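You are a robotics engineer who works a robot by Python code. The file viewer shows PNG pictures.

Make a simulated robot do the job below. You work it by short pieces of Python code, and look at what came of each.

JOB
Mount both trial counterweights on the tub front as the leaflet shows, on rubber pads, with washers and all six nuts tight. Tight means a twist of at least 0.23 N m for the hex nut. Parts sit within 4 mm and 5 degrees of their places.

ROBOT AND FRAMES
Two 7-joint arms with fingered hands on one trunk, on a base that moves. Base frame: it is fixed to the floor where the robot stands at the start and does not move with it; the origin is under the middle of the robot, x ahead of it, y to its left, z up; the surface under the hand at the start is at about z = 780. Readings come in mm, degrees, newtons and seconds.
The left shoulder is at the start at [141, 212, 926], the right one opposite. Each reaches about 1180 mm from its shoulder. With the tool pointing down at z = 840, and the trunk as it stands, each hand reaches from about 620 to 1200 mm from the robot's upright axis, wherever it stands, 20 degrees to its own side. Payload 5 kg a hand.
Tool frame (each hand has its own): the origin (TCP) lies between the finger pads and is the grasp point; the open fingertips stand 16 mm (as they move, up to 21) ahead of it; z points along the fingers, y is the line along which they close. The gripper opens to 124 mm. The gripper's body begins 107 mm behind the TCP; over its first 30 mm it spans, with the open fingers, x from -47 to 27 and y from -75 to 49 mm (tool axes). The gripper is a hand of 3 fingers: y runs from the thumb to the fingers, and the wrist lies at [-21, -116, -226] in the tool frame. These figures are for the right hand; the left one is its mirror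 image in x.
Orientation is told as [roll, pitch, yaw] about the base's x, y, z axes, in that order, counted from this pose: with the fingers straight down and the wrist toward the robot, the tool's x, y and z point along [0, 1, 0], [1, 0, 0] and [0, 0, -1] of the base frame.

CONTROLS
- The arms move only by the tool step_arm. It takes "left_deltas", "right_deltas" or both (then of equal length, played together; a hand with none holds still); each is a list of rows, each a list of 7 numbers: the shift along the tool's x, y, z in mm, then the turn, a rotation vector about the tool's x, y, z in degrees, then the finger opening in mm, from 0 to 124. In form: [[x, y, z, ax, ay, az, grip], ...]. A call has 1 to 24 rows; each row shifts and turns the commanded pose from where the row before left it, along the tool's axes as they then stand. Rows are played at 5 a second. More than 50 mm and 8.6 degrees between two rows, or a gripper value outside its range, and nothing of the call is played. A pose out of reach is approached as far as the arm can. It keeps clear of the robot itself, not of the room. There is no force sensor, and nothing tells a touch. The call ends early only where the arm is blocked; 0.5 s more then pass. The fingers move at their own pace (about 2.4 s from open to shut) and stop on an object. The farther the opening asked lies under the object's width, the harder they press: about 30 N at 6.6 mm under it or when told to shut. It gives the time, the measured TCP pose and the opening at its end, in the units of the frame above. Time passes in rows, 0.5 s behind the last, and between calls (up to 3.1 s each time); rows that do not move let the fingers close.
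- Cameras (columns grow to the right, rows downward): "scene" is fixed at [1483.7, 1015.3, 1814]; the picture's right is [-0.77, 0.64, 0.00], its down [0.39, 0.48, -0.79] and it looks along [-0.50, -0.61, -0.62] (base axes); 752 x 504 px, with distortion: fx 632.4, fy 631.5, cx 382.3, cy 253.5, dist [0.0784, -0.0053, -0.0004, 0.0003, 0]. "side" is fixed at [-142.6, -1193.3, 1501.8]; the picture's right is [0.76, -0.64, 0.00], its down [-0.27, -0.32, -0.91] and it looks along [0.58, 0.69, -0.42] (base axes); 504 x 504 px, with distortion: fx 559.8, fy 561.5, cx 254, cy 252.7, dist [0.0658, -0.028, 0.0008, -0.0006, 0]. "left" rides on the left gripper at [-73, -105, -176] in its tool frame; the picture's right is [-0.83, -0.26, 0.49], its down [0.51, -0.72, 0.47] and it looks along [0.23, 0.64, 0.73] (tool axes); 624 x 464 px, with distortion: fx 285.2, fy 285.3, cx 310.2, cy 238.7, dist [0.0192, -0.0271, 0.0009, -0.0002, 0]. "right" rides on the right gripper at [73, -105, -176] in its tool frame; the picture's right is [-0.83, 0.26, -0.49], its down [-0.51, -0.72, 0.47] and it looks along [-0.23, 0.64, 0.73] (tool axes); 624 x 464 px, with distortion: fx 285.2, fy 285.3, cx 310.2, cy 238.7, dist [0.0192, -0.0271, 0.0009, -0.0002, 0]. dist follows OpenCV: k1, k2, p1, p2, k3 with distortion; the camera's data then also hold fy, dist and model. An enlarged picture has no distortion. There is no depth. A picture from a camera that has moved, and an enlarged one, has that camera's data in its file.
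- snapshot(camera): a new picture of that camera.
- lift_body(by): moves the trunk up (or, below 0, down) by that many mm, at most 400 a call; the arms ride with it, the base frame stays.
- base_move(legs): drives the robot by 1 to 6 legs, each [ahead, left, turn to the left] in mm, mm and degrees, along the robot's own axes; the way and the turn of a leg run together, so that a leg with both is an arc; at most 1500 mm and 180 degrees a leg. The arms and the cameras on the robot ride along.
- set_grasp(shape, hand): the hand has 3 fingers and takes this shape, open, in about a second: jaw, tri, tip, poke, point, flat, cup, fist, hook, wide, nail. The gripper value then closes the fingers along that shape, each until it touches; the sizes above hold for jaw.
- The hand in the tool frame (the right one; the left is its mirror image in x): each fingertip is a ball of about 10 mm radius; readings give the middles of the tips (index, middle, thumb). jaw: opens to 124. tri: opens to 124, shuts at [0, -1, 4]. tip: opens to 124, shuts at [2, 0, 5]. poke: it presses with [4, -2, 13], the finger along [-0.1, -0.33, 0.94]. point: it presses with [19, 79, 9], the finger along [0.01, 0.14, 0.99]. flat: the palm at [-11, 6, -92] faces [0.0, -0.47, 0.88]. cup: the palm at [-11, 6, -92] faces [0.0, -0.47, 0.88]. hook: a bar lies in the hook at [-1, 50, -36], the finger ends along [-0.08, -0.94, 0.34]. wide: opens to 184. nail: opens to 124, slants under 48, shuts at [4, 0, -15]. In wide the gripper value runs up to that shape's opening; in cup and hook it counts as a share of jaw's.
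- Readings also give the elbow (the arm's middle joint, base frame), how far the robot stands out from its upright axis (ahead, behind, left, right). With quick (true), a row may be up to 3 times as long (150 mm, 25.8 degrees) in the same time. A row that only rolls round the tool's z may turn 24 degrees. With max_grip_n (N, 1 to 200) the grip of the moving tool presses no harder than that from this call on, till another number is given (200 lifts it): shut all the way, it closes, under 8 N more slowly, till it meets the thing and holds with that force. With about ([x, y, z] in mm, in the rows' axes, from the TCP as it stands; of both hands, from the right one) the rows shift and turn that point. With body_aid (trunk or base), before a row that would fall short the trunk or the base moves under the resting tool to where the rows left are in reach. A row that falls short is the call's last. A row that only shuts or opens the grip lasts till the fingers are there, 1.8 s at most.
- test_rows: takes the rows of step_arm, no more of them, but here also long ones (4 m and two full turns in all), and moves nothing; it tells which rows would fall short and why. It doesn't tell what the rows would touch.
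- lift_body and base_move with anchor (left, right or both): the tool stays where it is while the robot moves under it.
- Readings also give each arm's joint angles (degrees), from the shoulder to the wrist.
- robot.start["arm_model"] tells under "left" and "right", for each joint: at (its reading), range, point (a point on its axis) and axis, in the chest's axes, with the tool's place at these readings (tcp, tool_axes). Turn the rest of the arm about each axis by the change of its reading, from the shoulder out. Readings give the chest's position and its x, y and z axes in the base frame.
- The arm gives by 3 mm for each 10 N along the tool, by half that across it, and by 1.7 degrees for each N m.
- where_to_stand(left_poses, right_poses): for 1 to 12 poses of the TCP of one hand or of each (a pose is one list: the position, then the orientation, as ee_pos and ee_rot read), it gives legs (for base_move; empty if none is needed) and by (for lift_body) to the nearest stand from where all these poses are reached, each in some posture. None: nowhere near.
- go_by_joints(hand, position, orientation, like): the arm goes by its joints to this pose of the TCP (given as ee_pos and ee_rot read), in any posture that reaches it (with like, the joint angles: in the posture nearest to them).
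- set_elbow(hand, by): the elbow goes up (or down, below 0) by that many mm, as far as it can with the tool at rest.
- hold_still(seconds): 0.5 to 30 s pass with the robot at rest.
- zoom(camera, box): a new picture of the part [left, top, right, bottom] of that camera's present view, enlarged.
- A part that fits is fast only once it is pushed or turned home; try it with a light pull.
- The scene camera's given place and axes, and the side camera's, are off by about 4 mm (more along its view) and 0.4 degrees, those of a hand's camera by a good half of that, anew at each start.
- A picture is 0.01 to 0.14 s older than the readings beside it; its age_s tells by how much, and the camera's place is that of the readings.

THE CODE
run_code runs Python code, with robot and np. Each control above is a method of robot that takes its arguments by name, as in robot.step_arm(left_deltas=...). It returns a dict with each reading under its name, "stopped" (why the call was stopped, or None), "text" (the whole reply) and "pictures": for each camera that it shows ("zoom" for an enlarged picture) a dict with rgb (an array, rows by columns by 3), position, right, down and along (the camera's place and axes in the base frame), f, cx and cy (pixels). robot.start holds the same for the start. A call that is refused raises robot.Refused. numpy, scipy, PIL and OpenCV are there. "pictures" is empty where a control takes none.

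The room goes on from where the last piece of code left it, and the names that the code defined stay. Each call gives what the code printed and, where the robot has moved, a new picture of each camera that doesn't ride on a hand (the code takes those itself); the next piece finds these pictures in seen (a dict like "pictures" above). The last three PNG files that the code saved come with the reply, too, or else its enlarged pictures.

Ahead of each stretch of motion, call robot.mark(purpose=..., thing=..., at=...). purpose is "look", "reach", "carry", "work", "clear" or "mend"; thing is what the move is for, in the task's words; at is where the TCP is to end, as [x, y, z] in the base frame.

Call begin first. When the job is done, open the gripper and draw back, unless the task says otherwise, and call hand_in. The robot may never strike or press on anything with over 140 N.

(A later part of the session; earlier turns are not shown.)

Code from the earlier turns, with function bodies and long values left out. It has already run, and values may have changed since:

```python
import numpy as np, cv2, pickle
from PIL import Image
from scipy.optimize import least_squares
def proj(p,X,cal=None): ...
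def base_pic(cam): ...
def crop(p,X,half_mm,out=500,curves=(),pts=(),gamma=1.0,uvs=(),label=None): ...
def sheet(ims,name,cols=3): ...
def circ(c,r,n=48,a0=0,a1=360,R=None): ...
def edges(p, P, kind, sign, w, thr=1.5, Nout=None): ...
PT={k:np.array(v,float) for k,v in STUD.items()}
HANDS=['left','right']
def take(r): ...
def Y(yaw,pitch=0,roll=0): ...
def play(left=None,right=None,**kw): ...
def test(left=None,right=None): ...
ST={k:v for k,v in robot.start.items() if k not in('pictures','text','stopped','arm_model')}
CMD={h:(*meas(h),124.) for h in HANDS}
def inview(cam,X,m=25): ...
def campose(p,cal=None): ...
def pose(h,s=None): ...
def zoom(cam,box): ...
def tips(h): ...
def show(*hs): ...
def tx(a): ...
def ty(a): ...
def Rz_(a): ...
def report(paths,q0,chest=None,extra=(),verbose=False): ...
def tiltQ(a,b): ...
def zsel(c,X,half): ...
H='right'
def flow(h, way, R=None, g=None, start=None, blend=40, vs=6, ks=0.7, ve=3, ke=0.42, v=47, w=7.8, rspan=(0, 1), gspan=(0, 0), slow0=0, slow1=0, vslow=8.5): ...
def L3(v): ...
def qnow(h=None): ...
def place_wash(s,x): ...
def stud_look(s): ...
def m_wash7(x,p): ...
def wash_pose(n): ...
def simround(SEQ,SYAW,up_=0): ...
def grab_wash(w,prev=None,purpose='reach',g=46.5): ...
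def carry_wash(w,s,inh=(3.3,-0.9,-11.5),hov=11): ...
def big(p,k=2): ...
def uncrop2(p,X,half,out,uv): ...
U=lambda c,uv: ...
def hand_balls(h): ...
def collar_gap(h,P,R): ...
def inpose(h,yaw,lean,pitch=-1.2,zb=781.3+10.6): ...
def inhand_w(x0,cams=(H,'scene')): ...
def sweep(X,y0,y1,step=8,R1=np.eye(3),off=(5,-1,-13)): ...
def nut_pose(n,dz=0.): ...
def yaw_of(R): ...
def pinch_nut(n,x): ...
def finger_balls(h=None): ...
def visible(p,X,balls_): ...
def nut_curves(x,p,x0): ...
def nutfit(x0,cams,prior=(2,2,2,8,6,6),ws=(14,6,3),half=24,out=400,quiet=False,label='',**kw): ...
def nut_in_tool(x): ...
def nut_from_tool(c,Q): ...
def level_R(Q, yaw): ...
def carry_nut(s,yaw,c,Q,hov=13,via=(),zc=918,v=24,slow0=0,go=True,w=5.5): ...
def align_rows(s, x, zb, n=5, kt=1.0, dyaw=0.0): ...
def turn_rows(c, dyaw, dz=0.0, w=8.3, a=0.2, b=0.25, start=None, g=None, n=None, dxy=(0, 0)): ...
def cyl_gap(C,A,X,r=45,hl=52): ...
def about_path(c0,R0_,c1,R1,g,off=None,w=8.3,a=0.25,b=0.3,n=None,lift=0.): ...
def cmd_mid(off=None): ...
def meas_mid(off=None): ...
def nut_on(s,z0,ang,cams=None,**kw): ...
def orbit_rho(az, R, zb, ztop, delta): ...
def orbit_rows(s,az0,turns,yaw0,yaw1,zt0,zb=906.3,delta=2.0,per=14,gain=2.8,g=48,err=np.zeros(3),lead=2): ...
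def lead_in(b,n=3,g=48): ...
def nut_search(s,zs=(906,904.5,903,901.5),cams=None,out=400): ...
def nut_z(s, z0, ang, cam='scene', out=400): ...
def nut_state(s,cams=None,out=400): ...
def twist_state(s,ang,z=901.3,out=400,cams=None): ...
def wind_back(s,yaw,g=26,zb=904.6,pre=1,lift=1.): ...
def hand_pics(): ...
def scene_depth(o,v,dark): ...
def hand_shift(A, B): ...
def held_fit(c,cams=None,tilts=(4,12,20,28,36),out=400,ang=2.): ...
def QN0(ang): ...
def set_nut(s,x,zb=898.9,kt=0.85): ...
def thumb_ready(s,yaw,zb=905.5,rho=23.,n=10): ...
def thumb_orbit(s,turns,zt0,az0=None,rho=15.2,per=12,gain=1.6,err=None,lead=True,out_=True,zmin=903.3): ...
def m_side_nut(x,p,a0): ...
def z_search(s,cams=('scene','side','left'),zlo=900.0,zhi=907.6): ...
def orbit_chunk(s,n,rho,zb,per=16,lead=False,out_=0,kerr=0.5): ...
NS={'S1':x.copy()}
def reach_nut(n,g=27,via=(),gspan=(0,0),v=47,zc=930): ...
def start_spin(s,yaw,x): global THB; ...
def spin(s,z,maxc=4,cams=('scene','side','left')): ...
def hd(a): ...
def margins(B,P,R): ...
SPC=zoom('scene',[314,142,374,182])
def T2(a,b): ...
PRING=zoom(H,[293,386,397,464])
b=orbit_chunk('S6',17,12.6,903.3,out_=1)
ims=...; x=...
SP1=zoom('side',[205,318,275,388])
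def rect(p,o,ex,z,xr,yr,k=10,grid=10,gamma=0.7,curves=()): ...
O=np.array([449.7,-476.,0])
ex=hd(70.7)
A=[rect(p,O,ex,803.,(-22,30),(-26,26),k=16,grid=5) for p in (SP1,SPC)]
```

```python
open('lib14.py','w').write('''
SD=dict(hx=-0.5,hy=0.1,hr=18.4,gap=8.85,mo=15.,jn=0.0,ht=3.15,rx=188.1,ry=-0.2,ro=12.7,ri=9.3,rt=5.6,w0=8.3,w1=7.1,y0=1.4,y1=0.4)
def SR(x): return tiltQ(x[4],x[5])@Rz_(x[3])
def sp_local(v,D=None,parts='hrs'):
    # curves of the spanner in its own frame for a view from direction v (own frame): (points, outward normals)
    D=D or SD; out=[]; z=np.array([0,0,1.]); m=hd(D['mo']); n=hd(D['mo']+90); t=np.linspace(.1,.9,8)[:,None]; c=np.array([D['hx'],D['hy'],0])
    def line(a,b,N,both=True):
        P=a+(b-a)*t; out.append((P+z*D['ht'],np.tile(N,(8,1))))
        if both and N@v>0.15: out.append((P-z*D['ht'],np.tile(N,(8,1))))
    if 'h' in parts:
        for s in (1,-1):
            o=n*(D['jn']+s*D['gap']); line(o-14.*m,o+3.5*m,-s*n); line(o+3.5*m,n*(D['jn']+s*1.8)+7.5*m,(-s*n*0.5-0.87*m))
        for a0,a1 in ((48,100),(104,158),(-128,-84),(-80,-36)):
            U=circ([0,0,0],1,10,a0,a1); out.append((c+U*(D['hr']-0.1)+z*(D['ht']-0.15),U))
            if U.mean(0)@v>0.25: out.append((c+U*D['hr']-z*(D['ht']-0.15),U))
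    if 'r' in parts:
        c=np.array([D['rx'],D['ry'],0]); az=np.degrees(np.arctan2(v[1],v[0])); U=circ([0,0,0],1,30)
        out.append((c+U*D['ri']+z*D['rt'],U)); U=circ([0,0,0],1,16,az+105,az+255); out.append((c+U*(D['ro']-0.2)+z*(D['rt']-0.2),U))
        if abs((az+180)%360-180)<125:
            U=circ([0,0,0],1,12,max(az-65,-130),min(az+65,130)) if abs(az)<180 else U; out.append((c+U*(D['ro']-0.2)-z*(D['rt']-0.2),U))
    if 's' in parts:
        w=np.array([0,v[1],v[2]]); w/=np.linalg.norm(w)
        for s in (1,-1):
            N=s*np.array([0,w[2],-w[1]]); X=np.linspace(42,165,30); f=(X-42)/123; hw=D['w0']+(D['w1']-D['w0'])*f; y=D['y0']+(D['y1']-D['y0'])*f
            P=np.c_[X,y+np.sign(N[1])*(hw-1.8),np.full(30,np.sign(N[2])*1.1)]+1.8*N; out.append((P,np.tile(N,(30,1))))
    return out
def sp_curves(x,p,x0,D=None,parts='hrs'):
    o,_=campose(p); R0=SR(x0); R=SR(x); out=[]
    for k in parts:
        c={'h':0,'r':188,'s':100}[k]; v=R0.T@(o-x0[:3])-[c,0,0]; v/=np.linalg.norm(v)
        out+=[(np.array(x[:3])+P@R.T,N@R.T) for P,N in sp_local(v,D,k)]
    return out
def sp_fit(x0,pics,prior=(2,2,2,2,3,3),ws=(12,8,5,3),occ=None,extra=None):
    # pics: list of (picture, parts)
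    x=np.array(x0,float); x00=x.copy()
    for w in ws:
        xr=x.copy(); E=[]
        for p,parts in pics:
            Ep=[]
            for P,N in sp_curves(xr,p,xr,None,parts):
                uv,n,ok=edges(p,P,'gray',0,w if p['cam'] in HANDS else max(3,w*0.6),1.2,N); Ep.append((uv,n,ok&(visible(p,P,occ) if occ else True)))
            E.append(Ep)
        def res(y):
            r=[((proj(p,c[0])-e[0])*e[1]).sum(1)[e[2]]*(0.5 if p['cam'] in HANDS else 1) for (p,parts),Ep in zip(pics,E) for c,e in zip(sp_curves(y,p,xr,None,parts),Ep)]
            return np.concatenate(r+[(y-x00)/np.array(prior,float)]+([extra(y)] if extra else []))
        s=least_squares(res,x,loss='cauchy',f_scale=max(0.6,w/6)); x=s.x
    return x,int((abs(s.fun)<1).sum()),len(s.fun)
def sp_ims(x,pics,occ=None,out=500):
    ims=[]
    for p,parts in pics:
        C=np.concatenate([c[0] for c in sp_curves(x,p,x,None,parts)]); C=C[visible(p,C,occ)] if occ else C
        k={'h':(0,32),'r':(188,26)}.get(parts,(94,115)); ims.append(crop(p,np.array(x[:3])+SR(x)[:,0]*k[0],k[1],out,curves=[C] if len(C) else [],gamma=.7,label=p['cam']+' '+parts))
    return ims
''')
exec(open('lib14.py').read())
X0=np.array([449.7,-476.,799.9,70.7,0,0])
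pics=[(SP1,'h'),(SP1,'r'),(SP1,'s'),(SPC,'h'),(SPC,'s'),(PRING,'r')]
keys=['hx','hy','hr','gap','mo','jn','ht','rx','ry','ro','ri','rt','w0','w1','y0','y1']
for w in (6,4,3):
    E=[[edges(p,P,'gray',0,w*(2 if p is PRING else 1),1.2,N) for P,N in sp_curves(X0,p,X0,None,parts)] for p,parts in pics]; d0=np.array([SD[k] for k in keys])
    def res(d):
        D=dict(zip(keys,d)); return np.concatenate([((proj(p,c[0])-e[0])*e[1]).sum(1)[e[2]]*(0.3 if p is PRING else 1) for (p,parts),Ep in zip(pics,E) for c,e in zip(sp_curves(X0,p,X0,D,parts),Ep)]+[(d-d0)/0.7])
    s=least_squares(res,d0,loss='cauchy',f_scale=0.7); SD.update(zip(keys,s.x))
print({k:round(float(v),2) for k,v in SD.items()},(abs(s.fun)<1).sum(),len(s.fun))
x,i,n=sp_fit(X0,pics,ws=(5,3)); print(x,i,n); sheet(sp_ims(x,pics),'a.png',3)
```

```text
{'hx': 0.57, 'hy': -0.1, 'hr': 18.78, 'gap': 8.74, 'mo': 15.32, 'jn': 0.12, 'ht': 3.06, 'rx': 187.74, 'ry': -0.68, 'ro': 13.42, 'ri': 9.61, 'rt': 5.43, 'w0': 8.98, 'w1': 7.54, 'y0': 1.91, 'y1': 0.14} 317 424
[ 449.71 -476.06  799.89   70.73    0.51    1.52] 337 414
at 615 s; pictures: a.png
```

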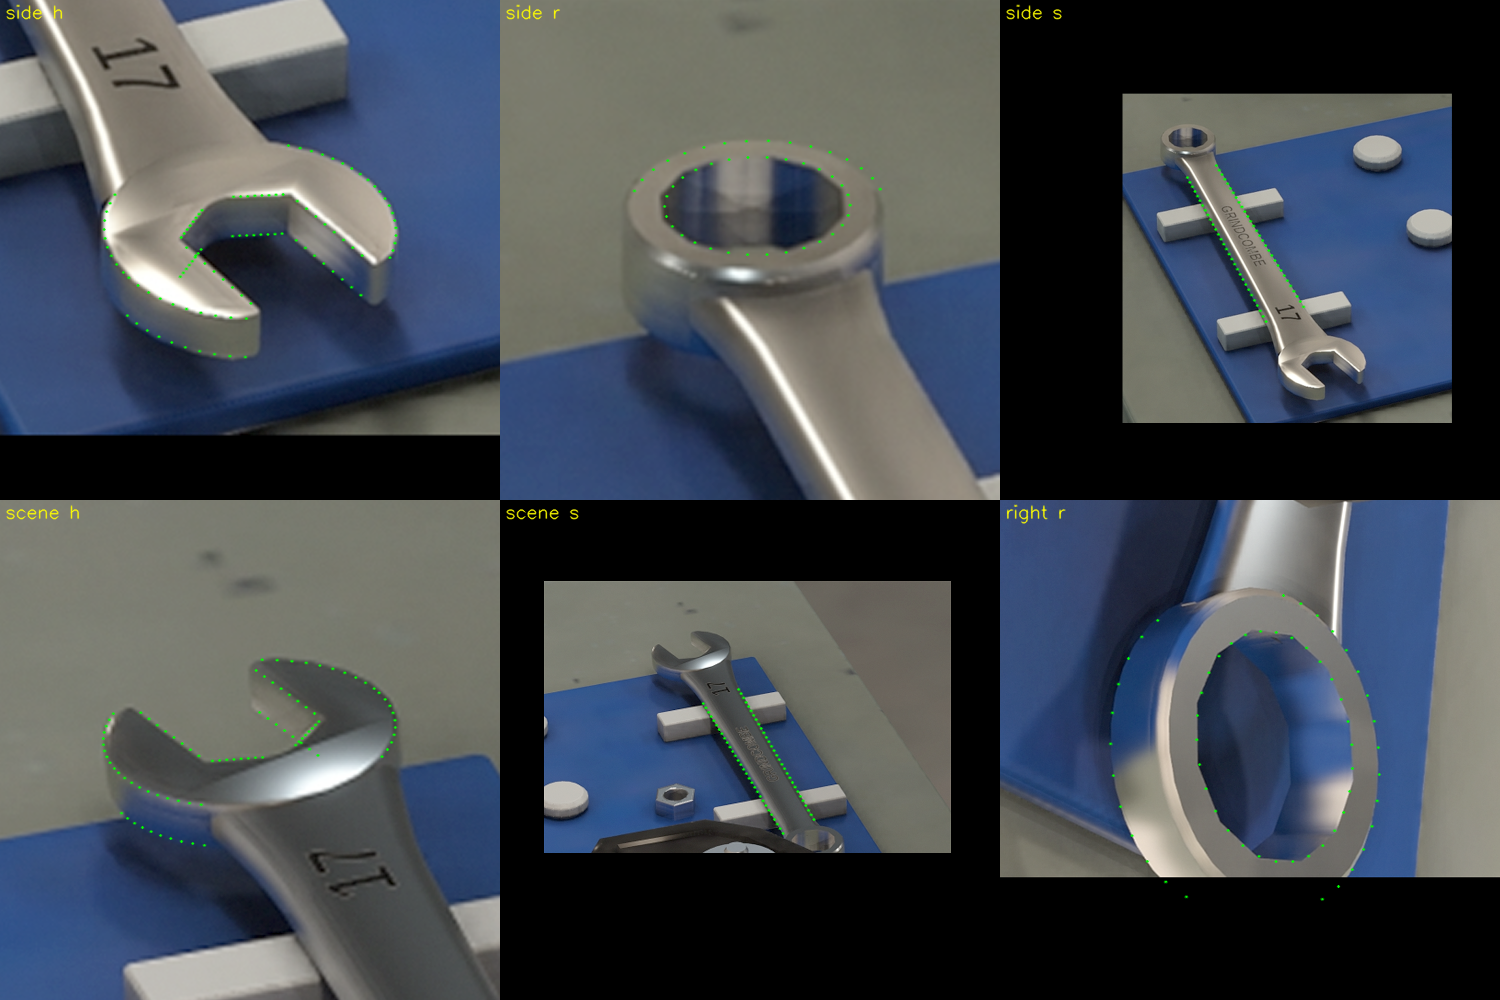

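```python
SPX0=np.array([449.7,-476.05,799.9,70.72,0,0])
JLEV=tx(-2.); JMID=np.array([0.,-0.5,4.4])
G=SPX0[:3]+SR(SPX0)@np.array([90.,1.2,-0.3]); Rg=Y(-20.1)@JLEV; tg=G-Rg@JMID; print(tg)
p,R,g=CMD[H]
robot.mark(purpose='clear',thing='hex nut',at=L3(p+[-8,-8,28]))
play(right=[(p+[-0.5,0,7],R,90),(p+[-3,-2,19],R,100),(p+[-8,-8,28],R,110)])
robot.mark(purpose='reach',thing='spanner',at=L3(tg))
r=take(robot.set_grasp(shape='jaw',hand=H)); CMD[H]=(CMD[H][0],CMD[H][1],124); show(H)
p,R,g=CMD[H]; a=flow(H,[[tg[0],tg[1],925],tg+[0,0,6]],Rg,34,blend=80,rspan=(0.02,0.75),gspan=(0,0),ve=4,ke=0.42,v=44)
print(len(a),report({H:a},{H:qnow()}),test(right=a)); print(np.round([q[0] for q in a]).tolist())
```

```text
[ 478.61 -390.82  804.01]
right p [ 650.4 -222.8  939.7] rpy [  0.1  -5.9 -58. ] dp [ 0.84  0.01 -0.11] dr [ 0.1  -0.    0.02] g 116.0 tips [[8.0, 70.3, 3.5], [-16.0, 67.4, 5.4], [-0.6, -71.2, 1.8]] q [129, 71, -114, 123, 42, -81, 100] elb [181.0, -323.0, 1258.0]
stop 216 t 616.9 chest [197.4, 359.8, 1242.7] base [142.7, 379.4, -18.7]
13  | right margin 19 (j4) room 189 dq 17.5 err 0.0 end [126, 98, -123, 108, 63, -30, 26] every row is in reach
right fingertips at the last pose, as now bent (base frame): [[548.0, -408.0, 809.0], [538.0, -430.0, 808.0], [411.0, -366.0, 806.0]]
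[[644.0, -229.0, 939.0], [633.0, -239.0, 938.0], [611.0, -261.0, 936.0], [581.0, -290.0, 934.0], [553.0, -318.0, 931.0], [524.0, -346.0, 928.0], [496.0, -374.0, 910.0], [482.0, -388.0, 878.0], [479.0, -391.0, 851.0], [479.0, -391.0, 834.0], [479.0, -391.0, 823.0], [479.0, -391.0, 815.0], [479.0, -391.0, 810.0]]
at 617 s; pictures: scene, side
```

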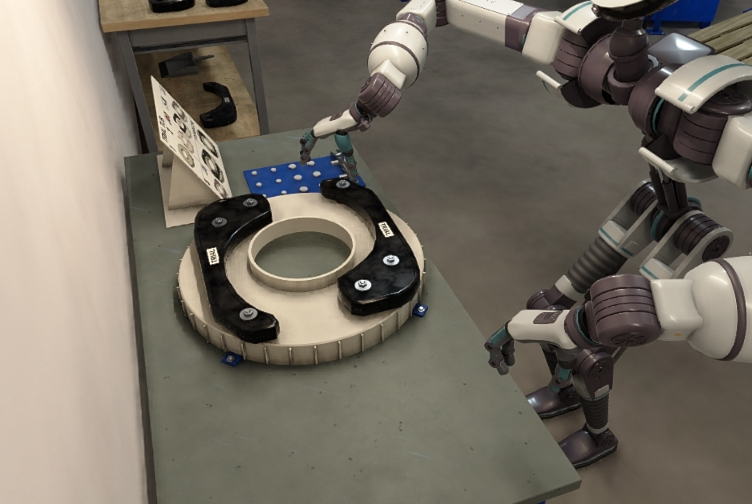

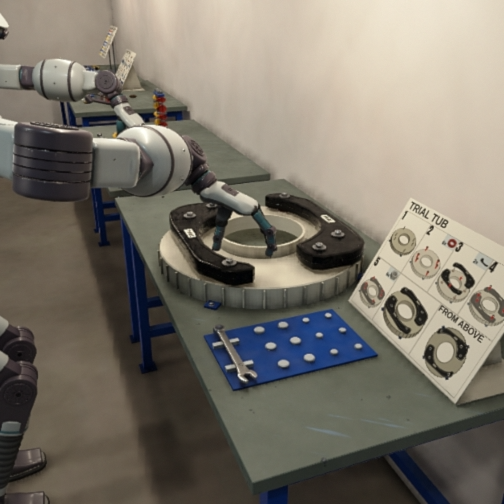

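```python
a=flow(H,[[tg[0],tg[1],925],tg+[0,0,5]],Rg,34,blend=80,rspan=(0.0,0.85),gspan=(0,0),ve=4,ke=0.42,v=38,w=6)
print(len(a),report({H:a},{H:qnow()})); play(right=a); show(H); print(tips(H))
P,R=pose(H)
def sp_pics(x,cams,parts='hrs'):
    out=[]
    for c in cams:
        for k in parts:
            X=np.array(x[:3])+SR(x)[:,0]*{'h':0,'r':188,'s':100}[k]
            if inview(c,X,0): out.append((zsel(c,X,{'h':34,'r':28,'s':75}[k]),k))
    return out
pics=sp_pics(SPX0,[H]); print([k for p,k in pics])
sheet(sp_ims(SPX0,pics)+[crop(zsel(c,G,60),G,50,500,gamma=.7) for c in ('side','scene')],'a.png',3)
Image.fromarray(np.asarray(base_pic(H)['rgb']).astype(np.uint8)).resize((1248,928),Image.BICUBIC).save('b.png')
```

```text
14  | right margin 19 (j4) room 189 dq 13.8 err 0.0 end [125, 98, -122, 108, 63, -30, 26]
right p [ 478.9 -390.2  809.4] rpy [  0.1  -2.  -20.1] dp [0.32 0.6  0.35] dr [ 0.1  -0.01 -0.  ] g 36.0 tips [[7.7, 26.5, 4.5], [-16.3, 26.6, 4.1], [0.2, -28.0, 2.9]] q [125, 98, -121, 109, 64, -30, 25] elb [-45.0, -287.0, 1206.0]
stop 217 t 622.1 chest [198.6, 360.7, 1237.1] base [142.7, 379.4, -18.7]
[[ 506.6  -392.14  805.79]
 [ 498.43 -414.71  806.16]
 [ 452.82 -380.45  805.5 ]]
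['h', 'r', 's']
at 622 s; pictures: scene, side, a.png, b.png
```

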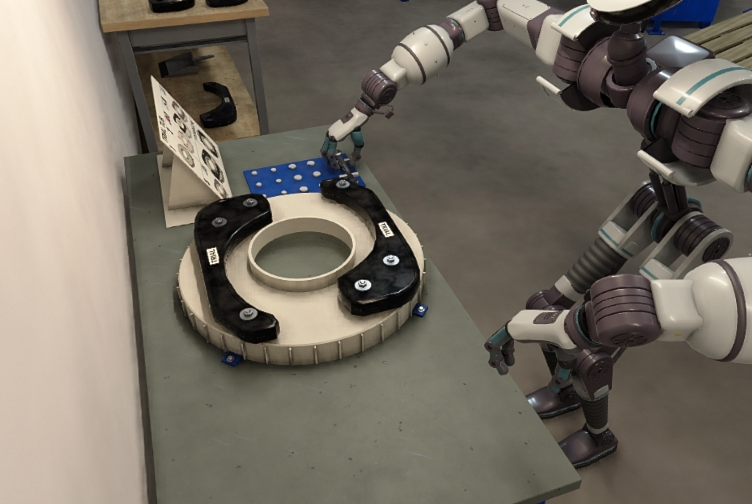

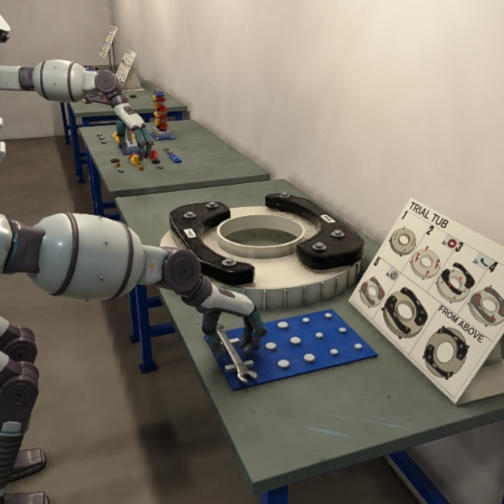

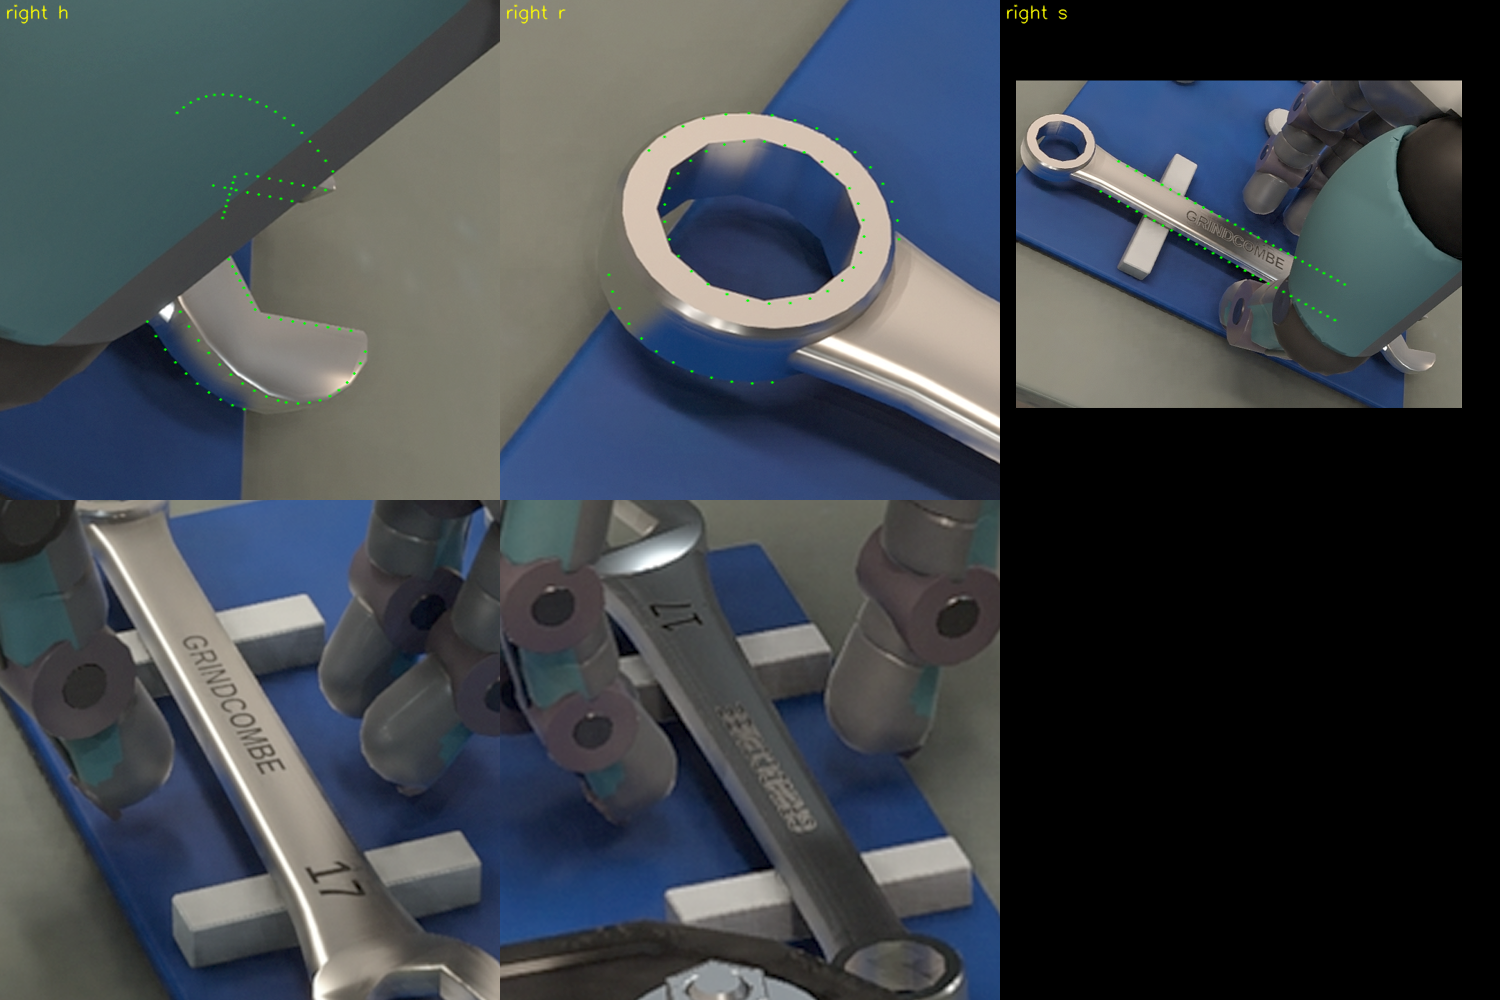

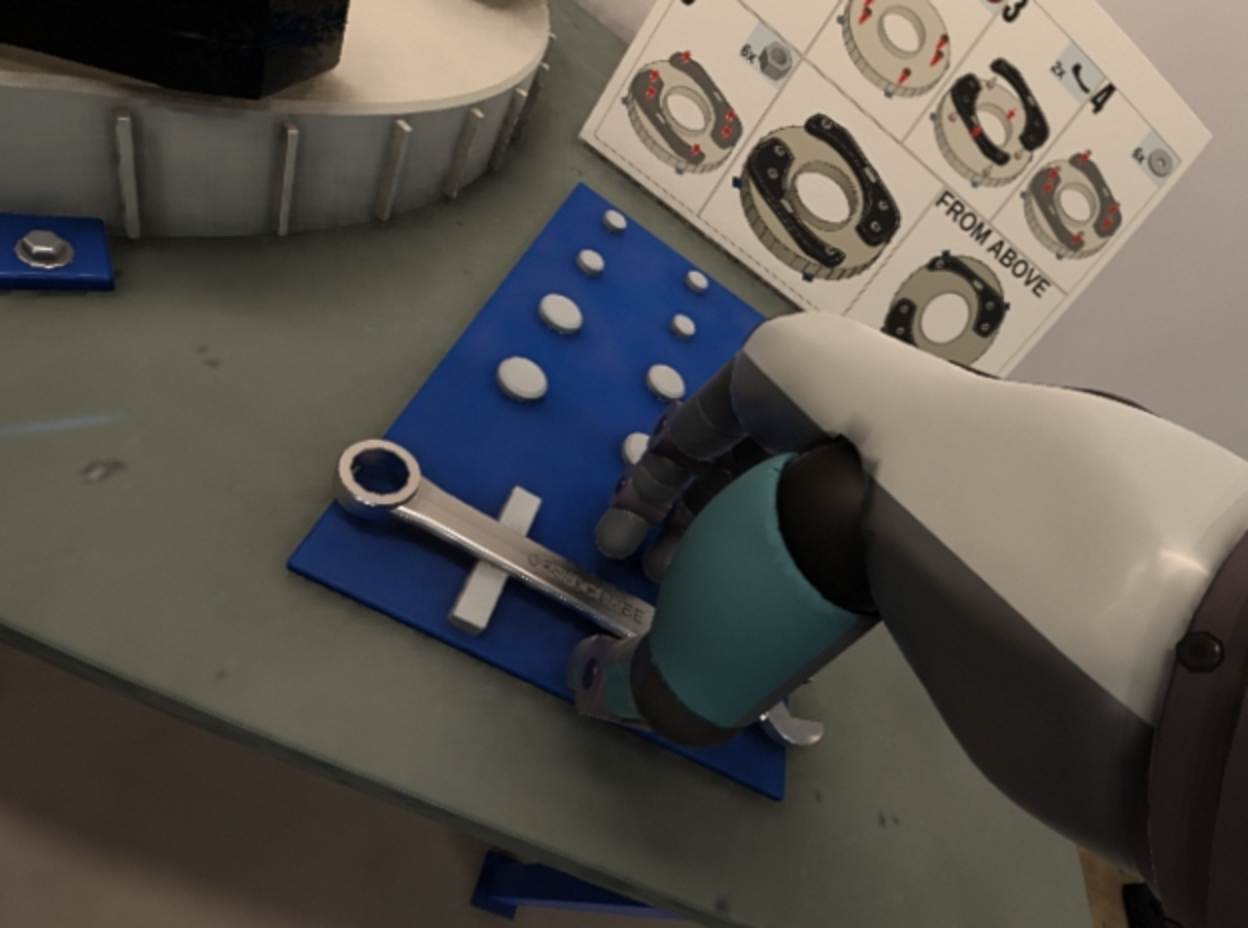

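```python
P,R=pose(H); p,Rc,g=CMD[H]; d=G-(P+R@np.array([0,-0.6,4.3])); print(d)
play(right=[(p+d*0.65,Rc,30),(p+d,Rc,26),(p+d,Rc,0),(p+d,Rc,0),(p+d,Rc,0)],max_grip_n=16); show(H); print(tips(H))
def hand_occ():
    T=np.array(ST[H+'_fingertips'],float); L=[]
    def seg(a,ra,b,rb,n=6):
        for t in np.linspace(0,1,n): L.append(np.r_[np.array(a)*(1-t)+np.array(b)*t,ra*(1-t)+rb*t])
    for k,xx in ((0,12),(1,-18)):
        d_=T[k]+[0,9,-18]; pp=np.array([T[k][0],T[k][1]+24,-40.]); seg(T[k],10.5,d_,13); seg(d_,13,pp,14); seg(pp,14,(xx,36,-97),15)
    d_=T[2]+[0,-9,-24]; mt=np.array([-3,T[2][1]-28,-55.]); seg(T[2],11,d_,15); seg(d_,15,mt,17); seg(mt,19,(13,-36,-117),22)
    for xx in(-25,8): seg((xx,28,-112),23,(xx,-55,-160),26)
    L=np.array(L); P,R=pose(H); return P+L[:,:3]@R.T,L[:,3]
def sp_in_tool(x):
    P,R=pose(H); return (np.array(x[:3])-P)@R,R.T@SR(x)
def sp_from_tool(c,Q): return nut_from_tool(c,Q)
def sp_measure(x0,cams=('right','side','scene'),prior=(1.5,1.5,1.5,1.5,4,4),ws=(12,8,5,3),parts='hrs',quiet=False):
    pics=sp_pics(x0,cams,parts); occ=hand_occ(); x,i,n=sp_fit(x0,pics,prior,ws,occ); c,Q=sp_in_tool(x)
    if not quiet: print('spanner',x.round(2),i,n,'in tool',c.round(2),'yaw in hand %.2f'%np.degrees(np.arctan2(Q[1,0],Q[0,0])),'pitch %.2f'%np.degrees(np.arcsin(Q[2,0])),'roll %.2f'%np.degrees(np.arctan2(Q[1,2],-Q[2,2])))
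    return x,sp_ims(x,pics,occ,400)
x,ims=sp_measure(SPX0); sheet(ims+[crop(zsel(c,G,50),G,40,400,gamma=.7) for c in ('side','scene',H)],'a.png',4)
```

```text
[-0.23 -0.64 -5.45]
right p [ 479.8 -391.1  803.8] rpy [  0.1  -2.1 -20. ] dp [1.46 0.38 0.23] dr [ 0.04 -0.13  0.09] g 20.3 tips [[7.8, 16.4, 3.6], [-16.3, 17.8, 4.9], [-0.3, -14.6, 1.6]] q [125, 98, -121, 108, 64, -30, 26] elb [-43.0, -289.0, 1203.0]
stop 218 t 623.8 chest [198.5, 361.0, 1237.1] base [142.7, 379.4, -18.7]
[[ 498.04 -389.4   800.81]
 [ 491.15 -412.54  799.53]
 [ 466.09 -386.39  801.66]]
spanner [ 451.57 -475.64  799.55   71.22   -1.01   -1.77] 171 323 in tool [-89.14   2.21   4.2 ] yaw in hand -1.24 pitch 0.42 roll 0.10
at 624 s; pictures: scene, side, a.png
```

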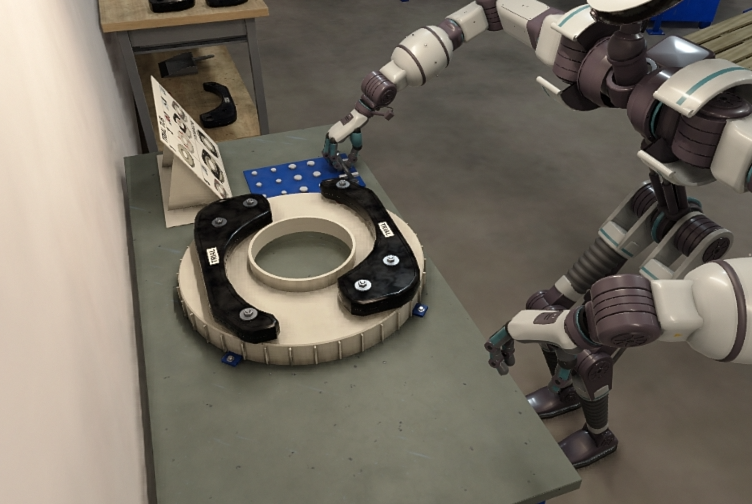

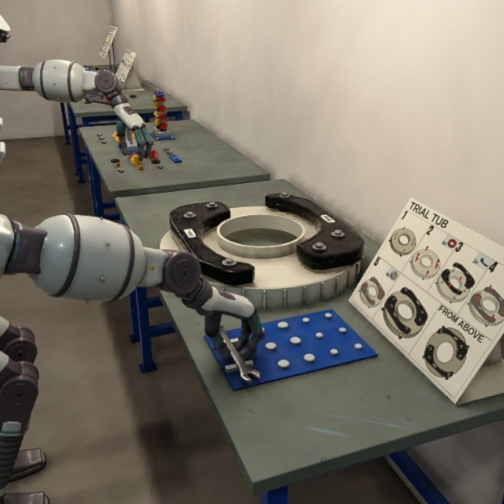

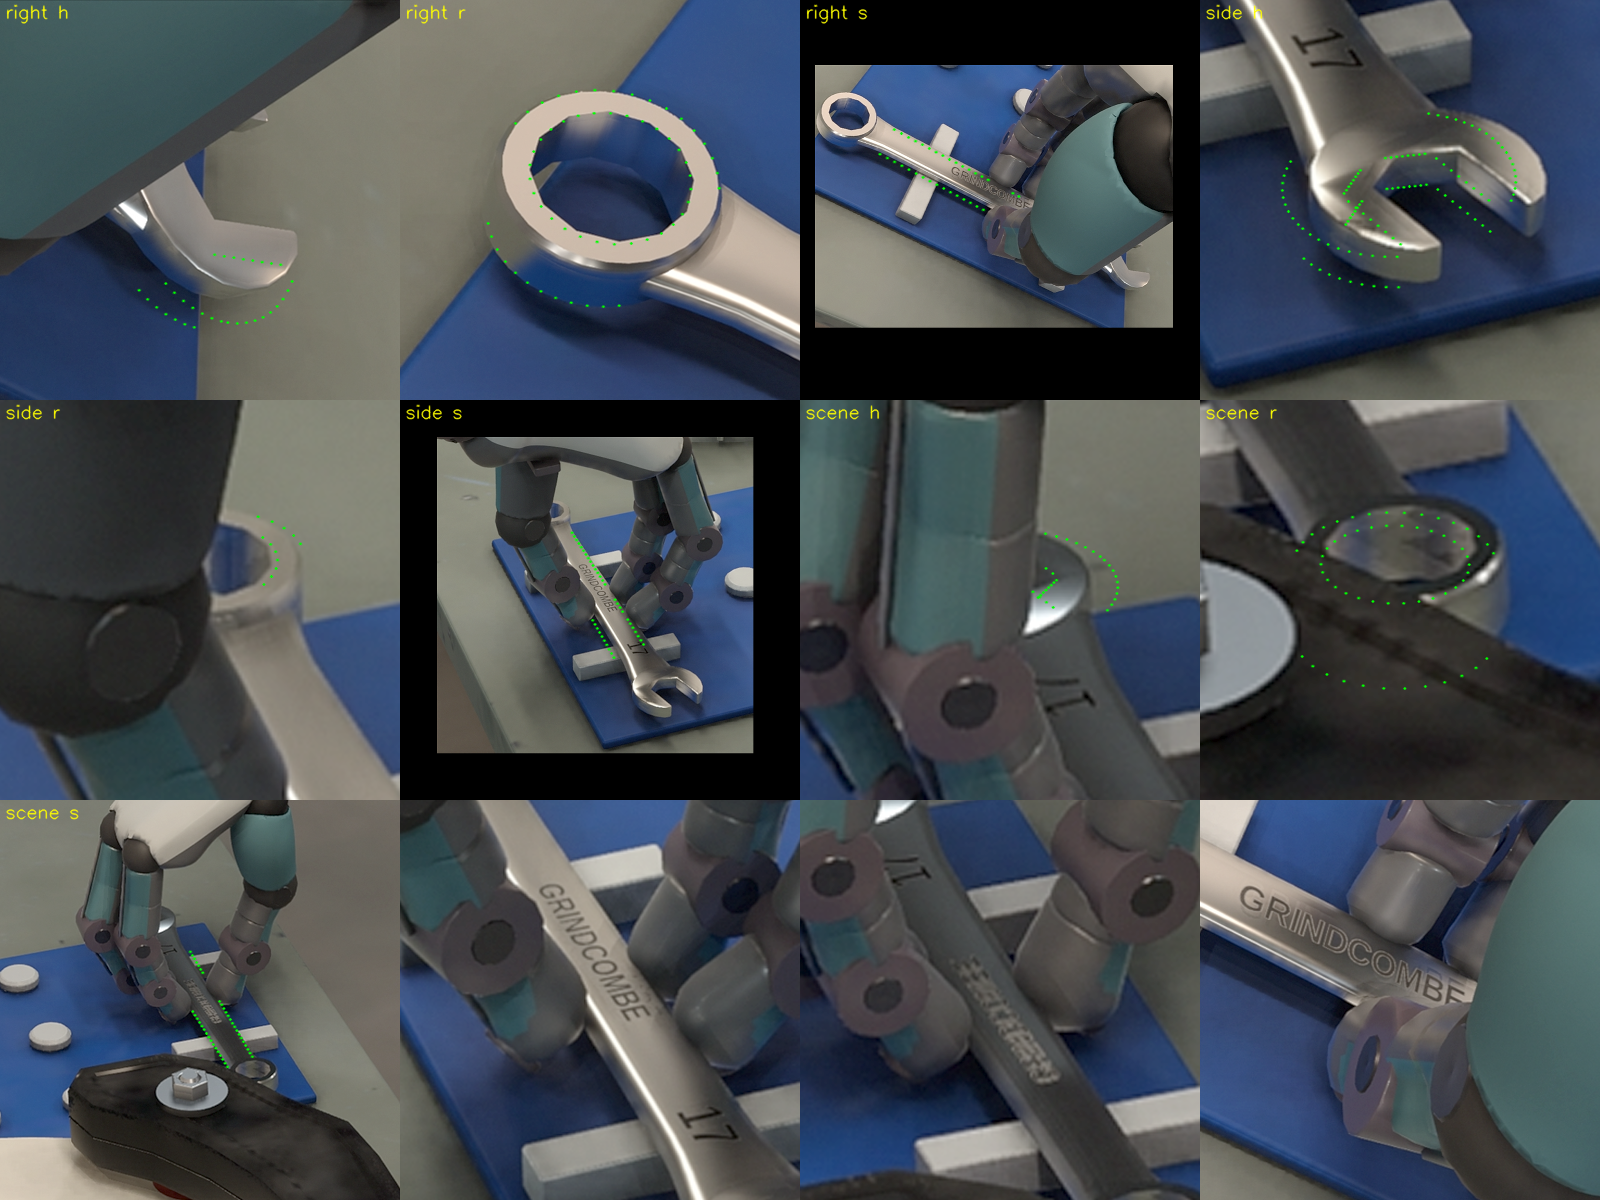

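```python
def sp_multi(x0,cams=('right','side','scene'),dyaws=(0,),dpit=(0,),parts='hrs',pivot=90.,**kw):
    pics=sp_pics(x0,cams,parts); occ=hand_occ(); best=None
    for a in dyaws:
        for b in dpit:
            R0=SR(x0); R1=Rz_(a)@R0@ty(b); c=np.array(x0[:3])+pivot*(R0[:,0]-R1[:,0]); n=R1[:,2]; ax=np.cross([0,0,1.],n); tv=ax/max(np.linalg.norm(ax),1e-9)*np.degrees(np.arccos(np.clip(n[2],-1,1)))
            Z=tiltQ(tv[0],tv[1]).T@R1; x1=np.r_[c,np.degrees(np.arctan2(Z[1,0],Z[0,0])),tv[:2]]
            x,i,n=sp_fit(x1,pics,kw.get('prior',(2,2,2,2,4,4)),kw.get('ws',(16,10,6,3)),occ)
            if best is None or i>best[1]: best=(x,i,n)
    x,i,n=best; c,Q=sp_in_tool(x)
    print('spanner',x.round(2),i,n,'in tool',c.round(2),'yaw in hand %.2f'%np.degrees(np.arctan2(Q[1,0],Q[0,0])),'pitch %.2f'%np.degrees(np.arcsin(Q[2,0])),'roll %.2f'%np.degrees(np.arctan2(Q[1,2],-Q[2,2])))
    return x,sp_ims(x,pics,occ,400)
x,ims=sp_multi(SPX0+[2,-0.7,0,0,0,0],dyaws=(1.5,2.5,3.5)); sheet(ims,'a.png',3)
```

```text
spanner [ 456.18 -477.49  799.34   73.14    1.04    2.29] 298 374 in tool [-89.29   7.17   4.59] yaw in hand -3.13 pitch -0.36 roll 4.62
at 624 s; pictures: a.png
```

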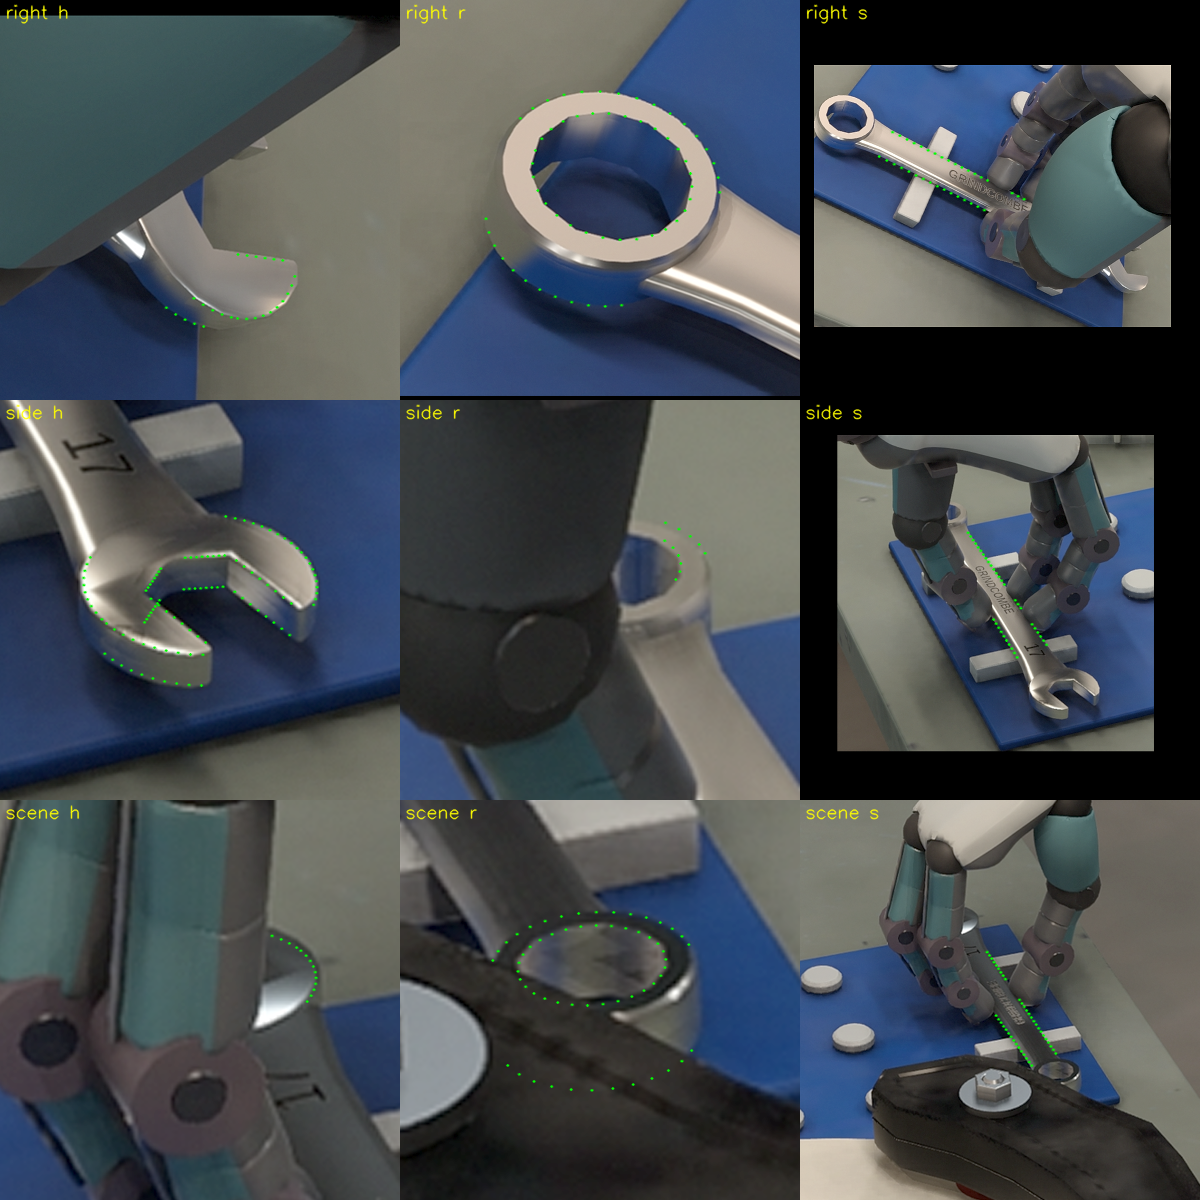

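```python
p,Rc,g=CMD[H]; R2=Rc@tx(-1.4); p2=p+[0,0,-2.1]
play(right=[(p,Rc,22),(p2,R2,22),(p2,R2,22),(p2,R2,0),(p2,R2,0),(p2,R2,0)],max_grip_n=16); show(H); print(tips(H))
x,ims=sp_multi(x,dyaws=(-1,0,1.5)); sheet(ims+[crop(zsel(c,G,50),G,40,400,gamma=.7) for c in ('side','scene',H)],'a.png',4)
```

```text
right p [ 477.3 -391.   802.1] rpy [  0.2  -3.  -20.1] dp [-1.04  0.43  0.66] dr [0.32 0.33 0.05] g 19.8 tips [[9.1, 16.1, 4.2], [-14.8, 19.2, 3.5], [0.0, -15.8, 1.2]] q [124, 99, -122, 108, 62, -28, 26] elb [-42.0, -286.0, 1202.0]
stop 219 t 625.6 chest [198.1, 361.2, 1237.1] base [142.7, 379.4, -18.7]
[[ 495.78 -388.06  798.8 ]
 [ 490.45 -411.56  799.58]
 [ 462.58 -385.63  800.1 ]]
spanner [ 455.5  -477.92  800.21   74.12    0.04    0.58] 296 365 in tool [-89.12   9.18   2.11] yaw in hand -4.18 pitch 0.09 roll 3.54
at 626 s; pictures: scene, side, a.png
```

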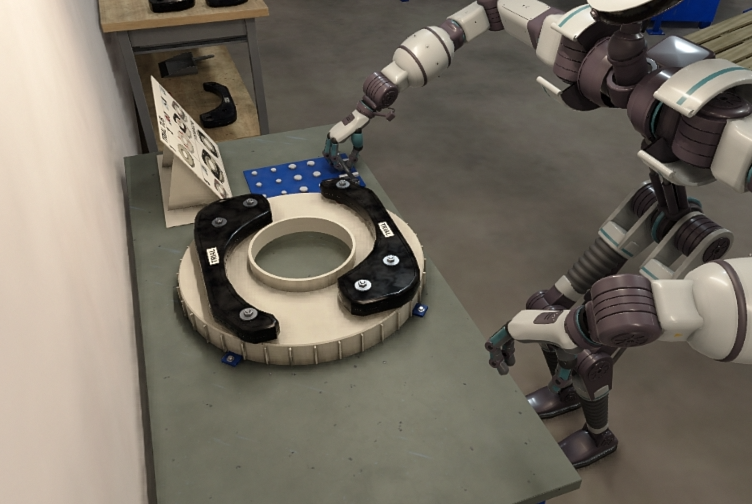

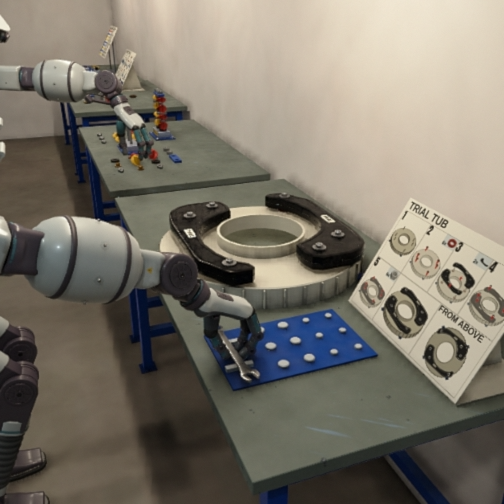

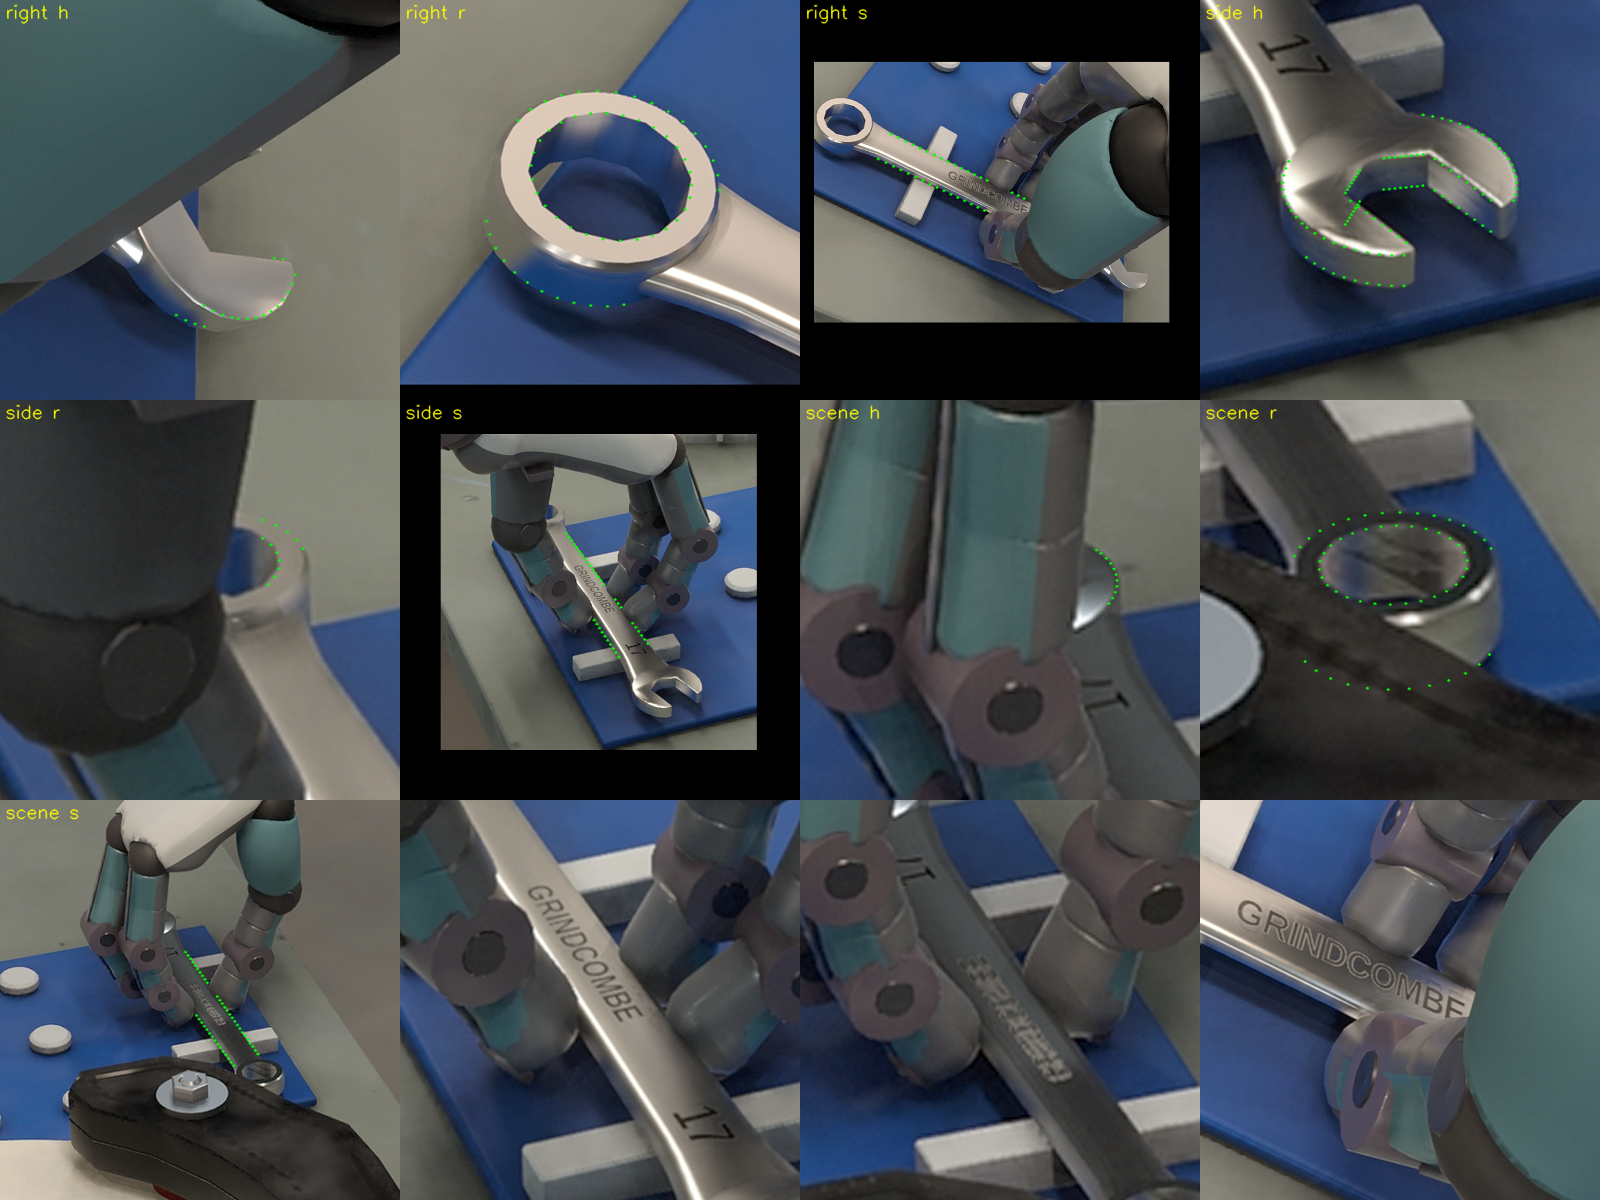

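```python
SC,SQ=sp_in_tool(x); SPG=x.copy(); GRIPCMD=CMD[H]; GRIPP=pose(H)
p,Rc,g=CMD[H]
robot.mark(purpose='carry',thing='spanner',at=L3(PT['S6']+[-10,105,5]))
play(right=[(p+[0,0,z],Rc,0) for z in (5,13,23,32)]); show(H)
x,ims=sp_multi(sp_from_tool(SC,SQ),dpit=(0,-2,2)); sheet(ims,'a.png',3)
```

```text
right p [ 479.3 -391.1  833. ] rpy [ -0.   -3.6 -20.1] dp [ 0.92  0.37 -0.46] dr [-0.08 -0.15  0.02] g 19.6 tips [[9.1, 16.1, 4.2], [-14.8, 19.2, 3.5], [0.3, -14.7, 2.0]] q [124, 100, -118, 110, 65, -32, 24] elb [-58.0, -281.0, 1202.0]
stop 220 t 626.8 chest [198.4, 360.8, 1237.1] base [142.7, 379.4, -18.7]
spanner [ 457.47 -477.8   827.82   74.15    1.91    0.09] 293 374 in tool [-88.93   8.92   5.8 ] yaw in hand -4.10 pitch -2.10 roll 4.31
at 627 s; pictures: scene, side, a.png
```

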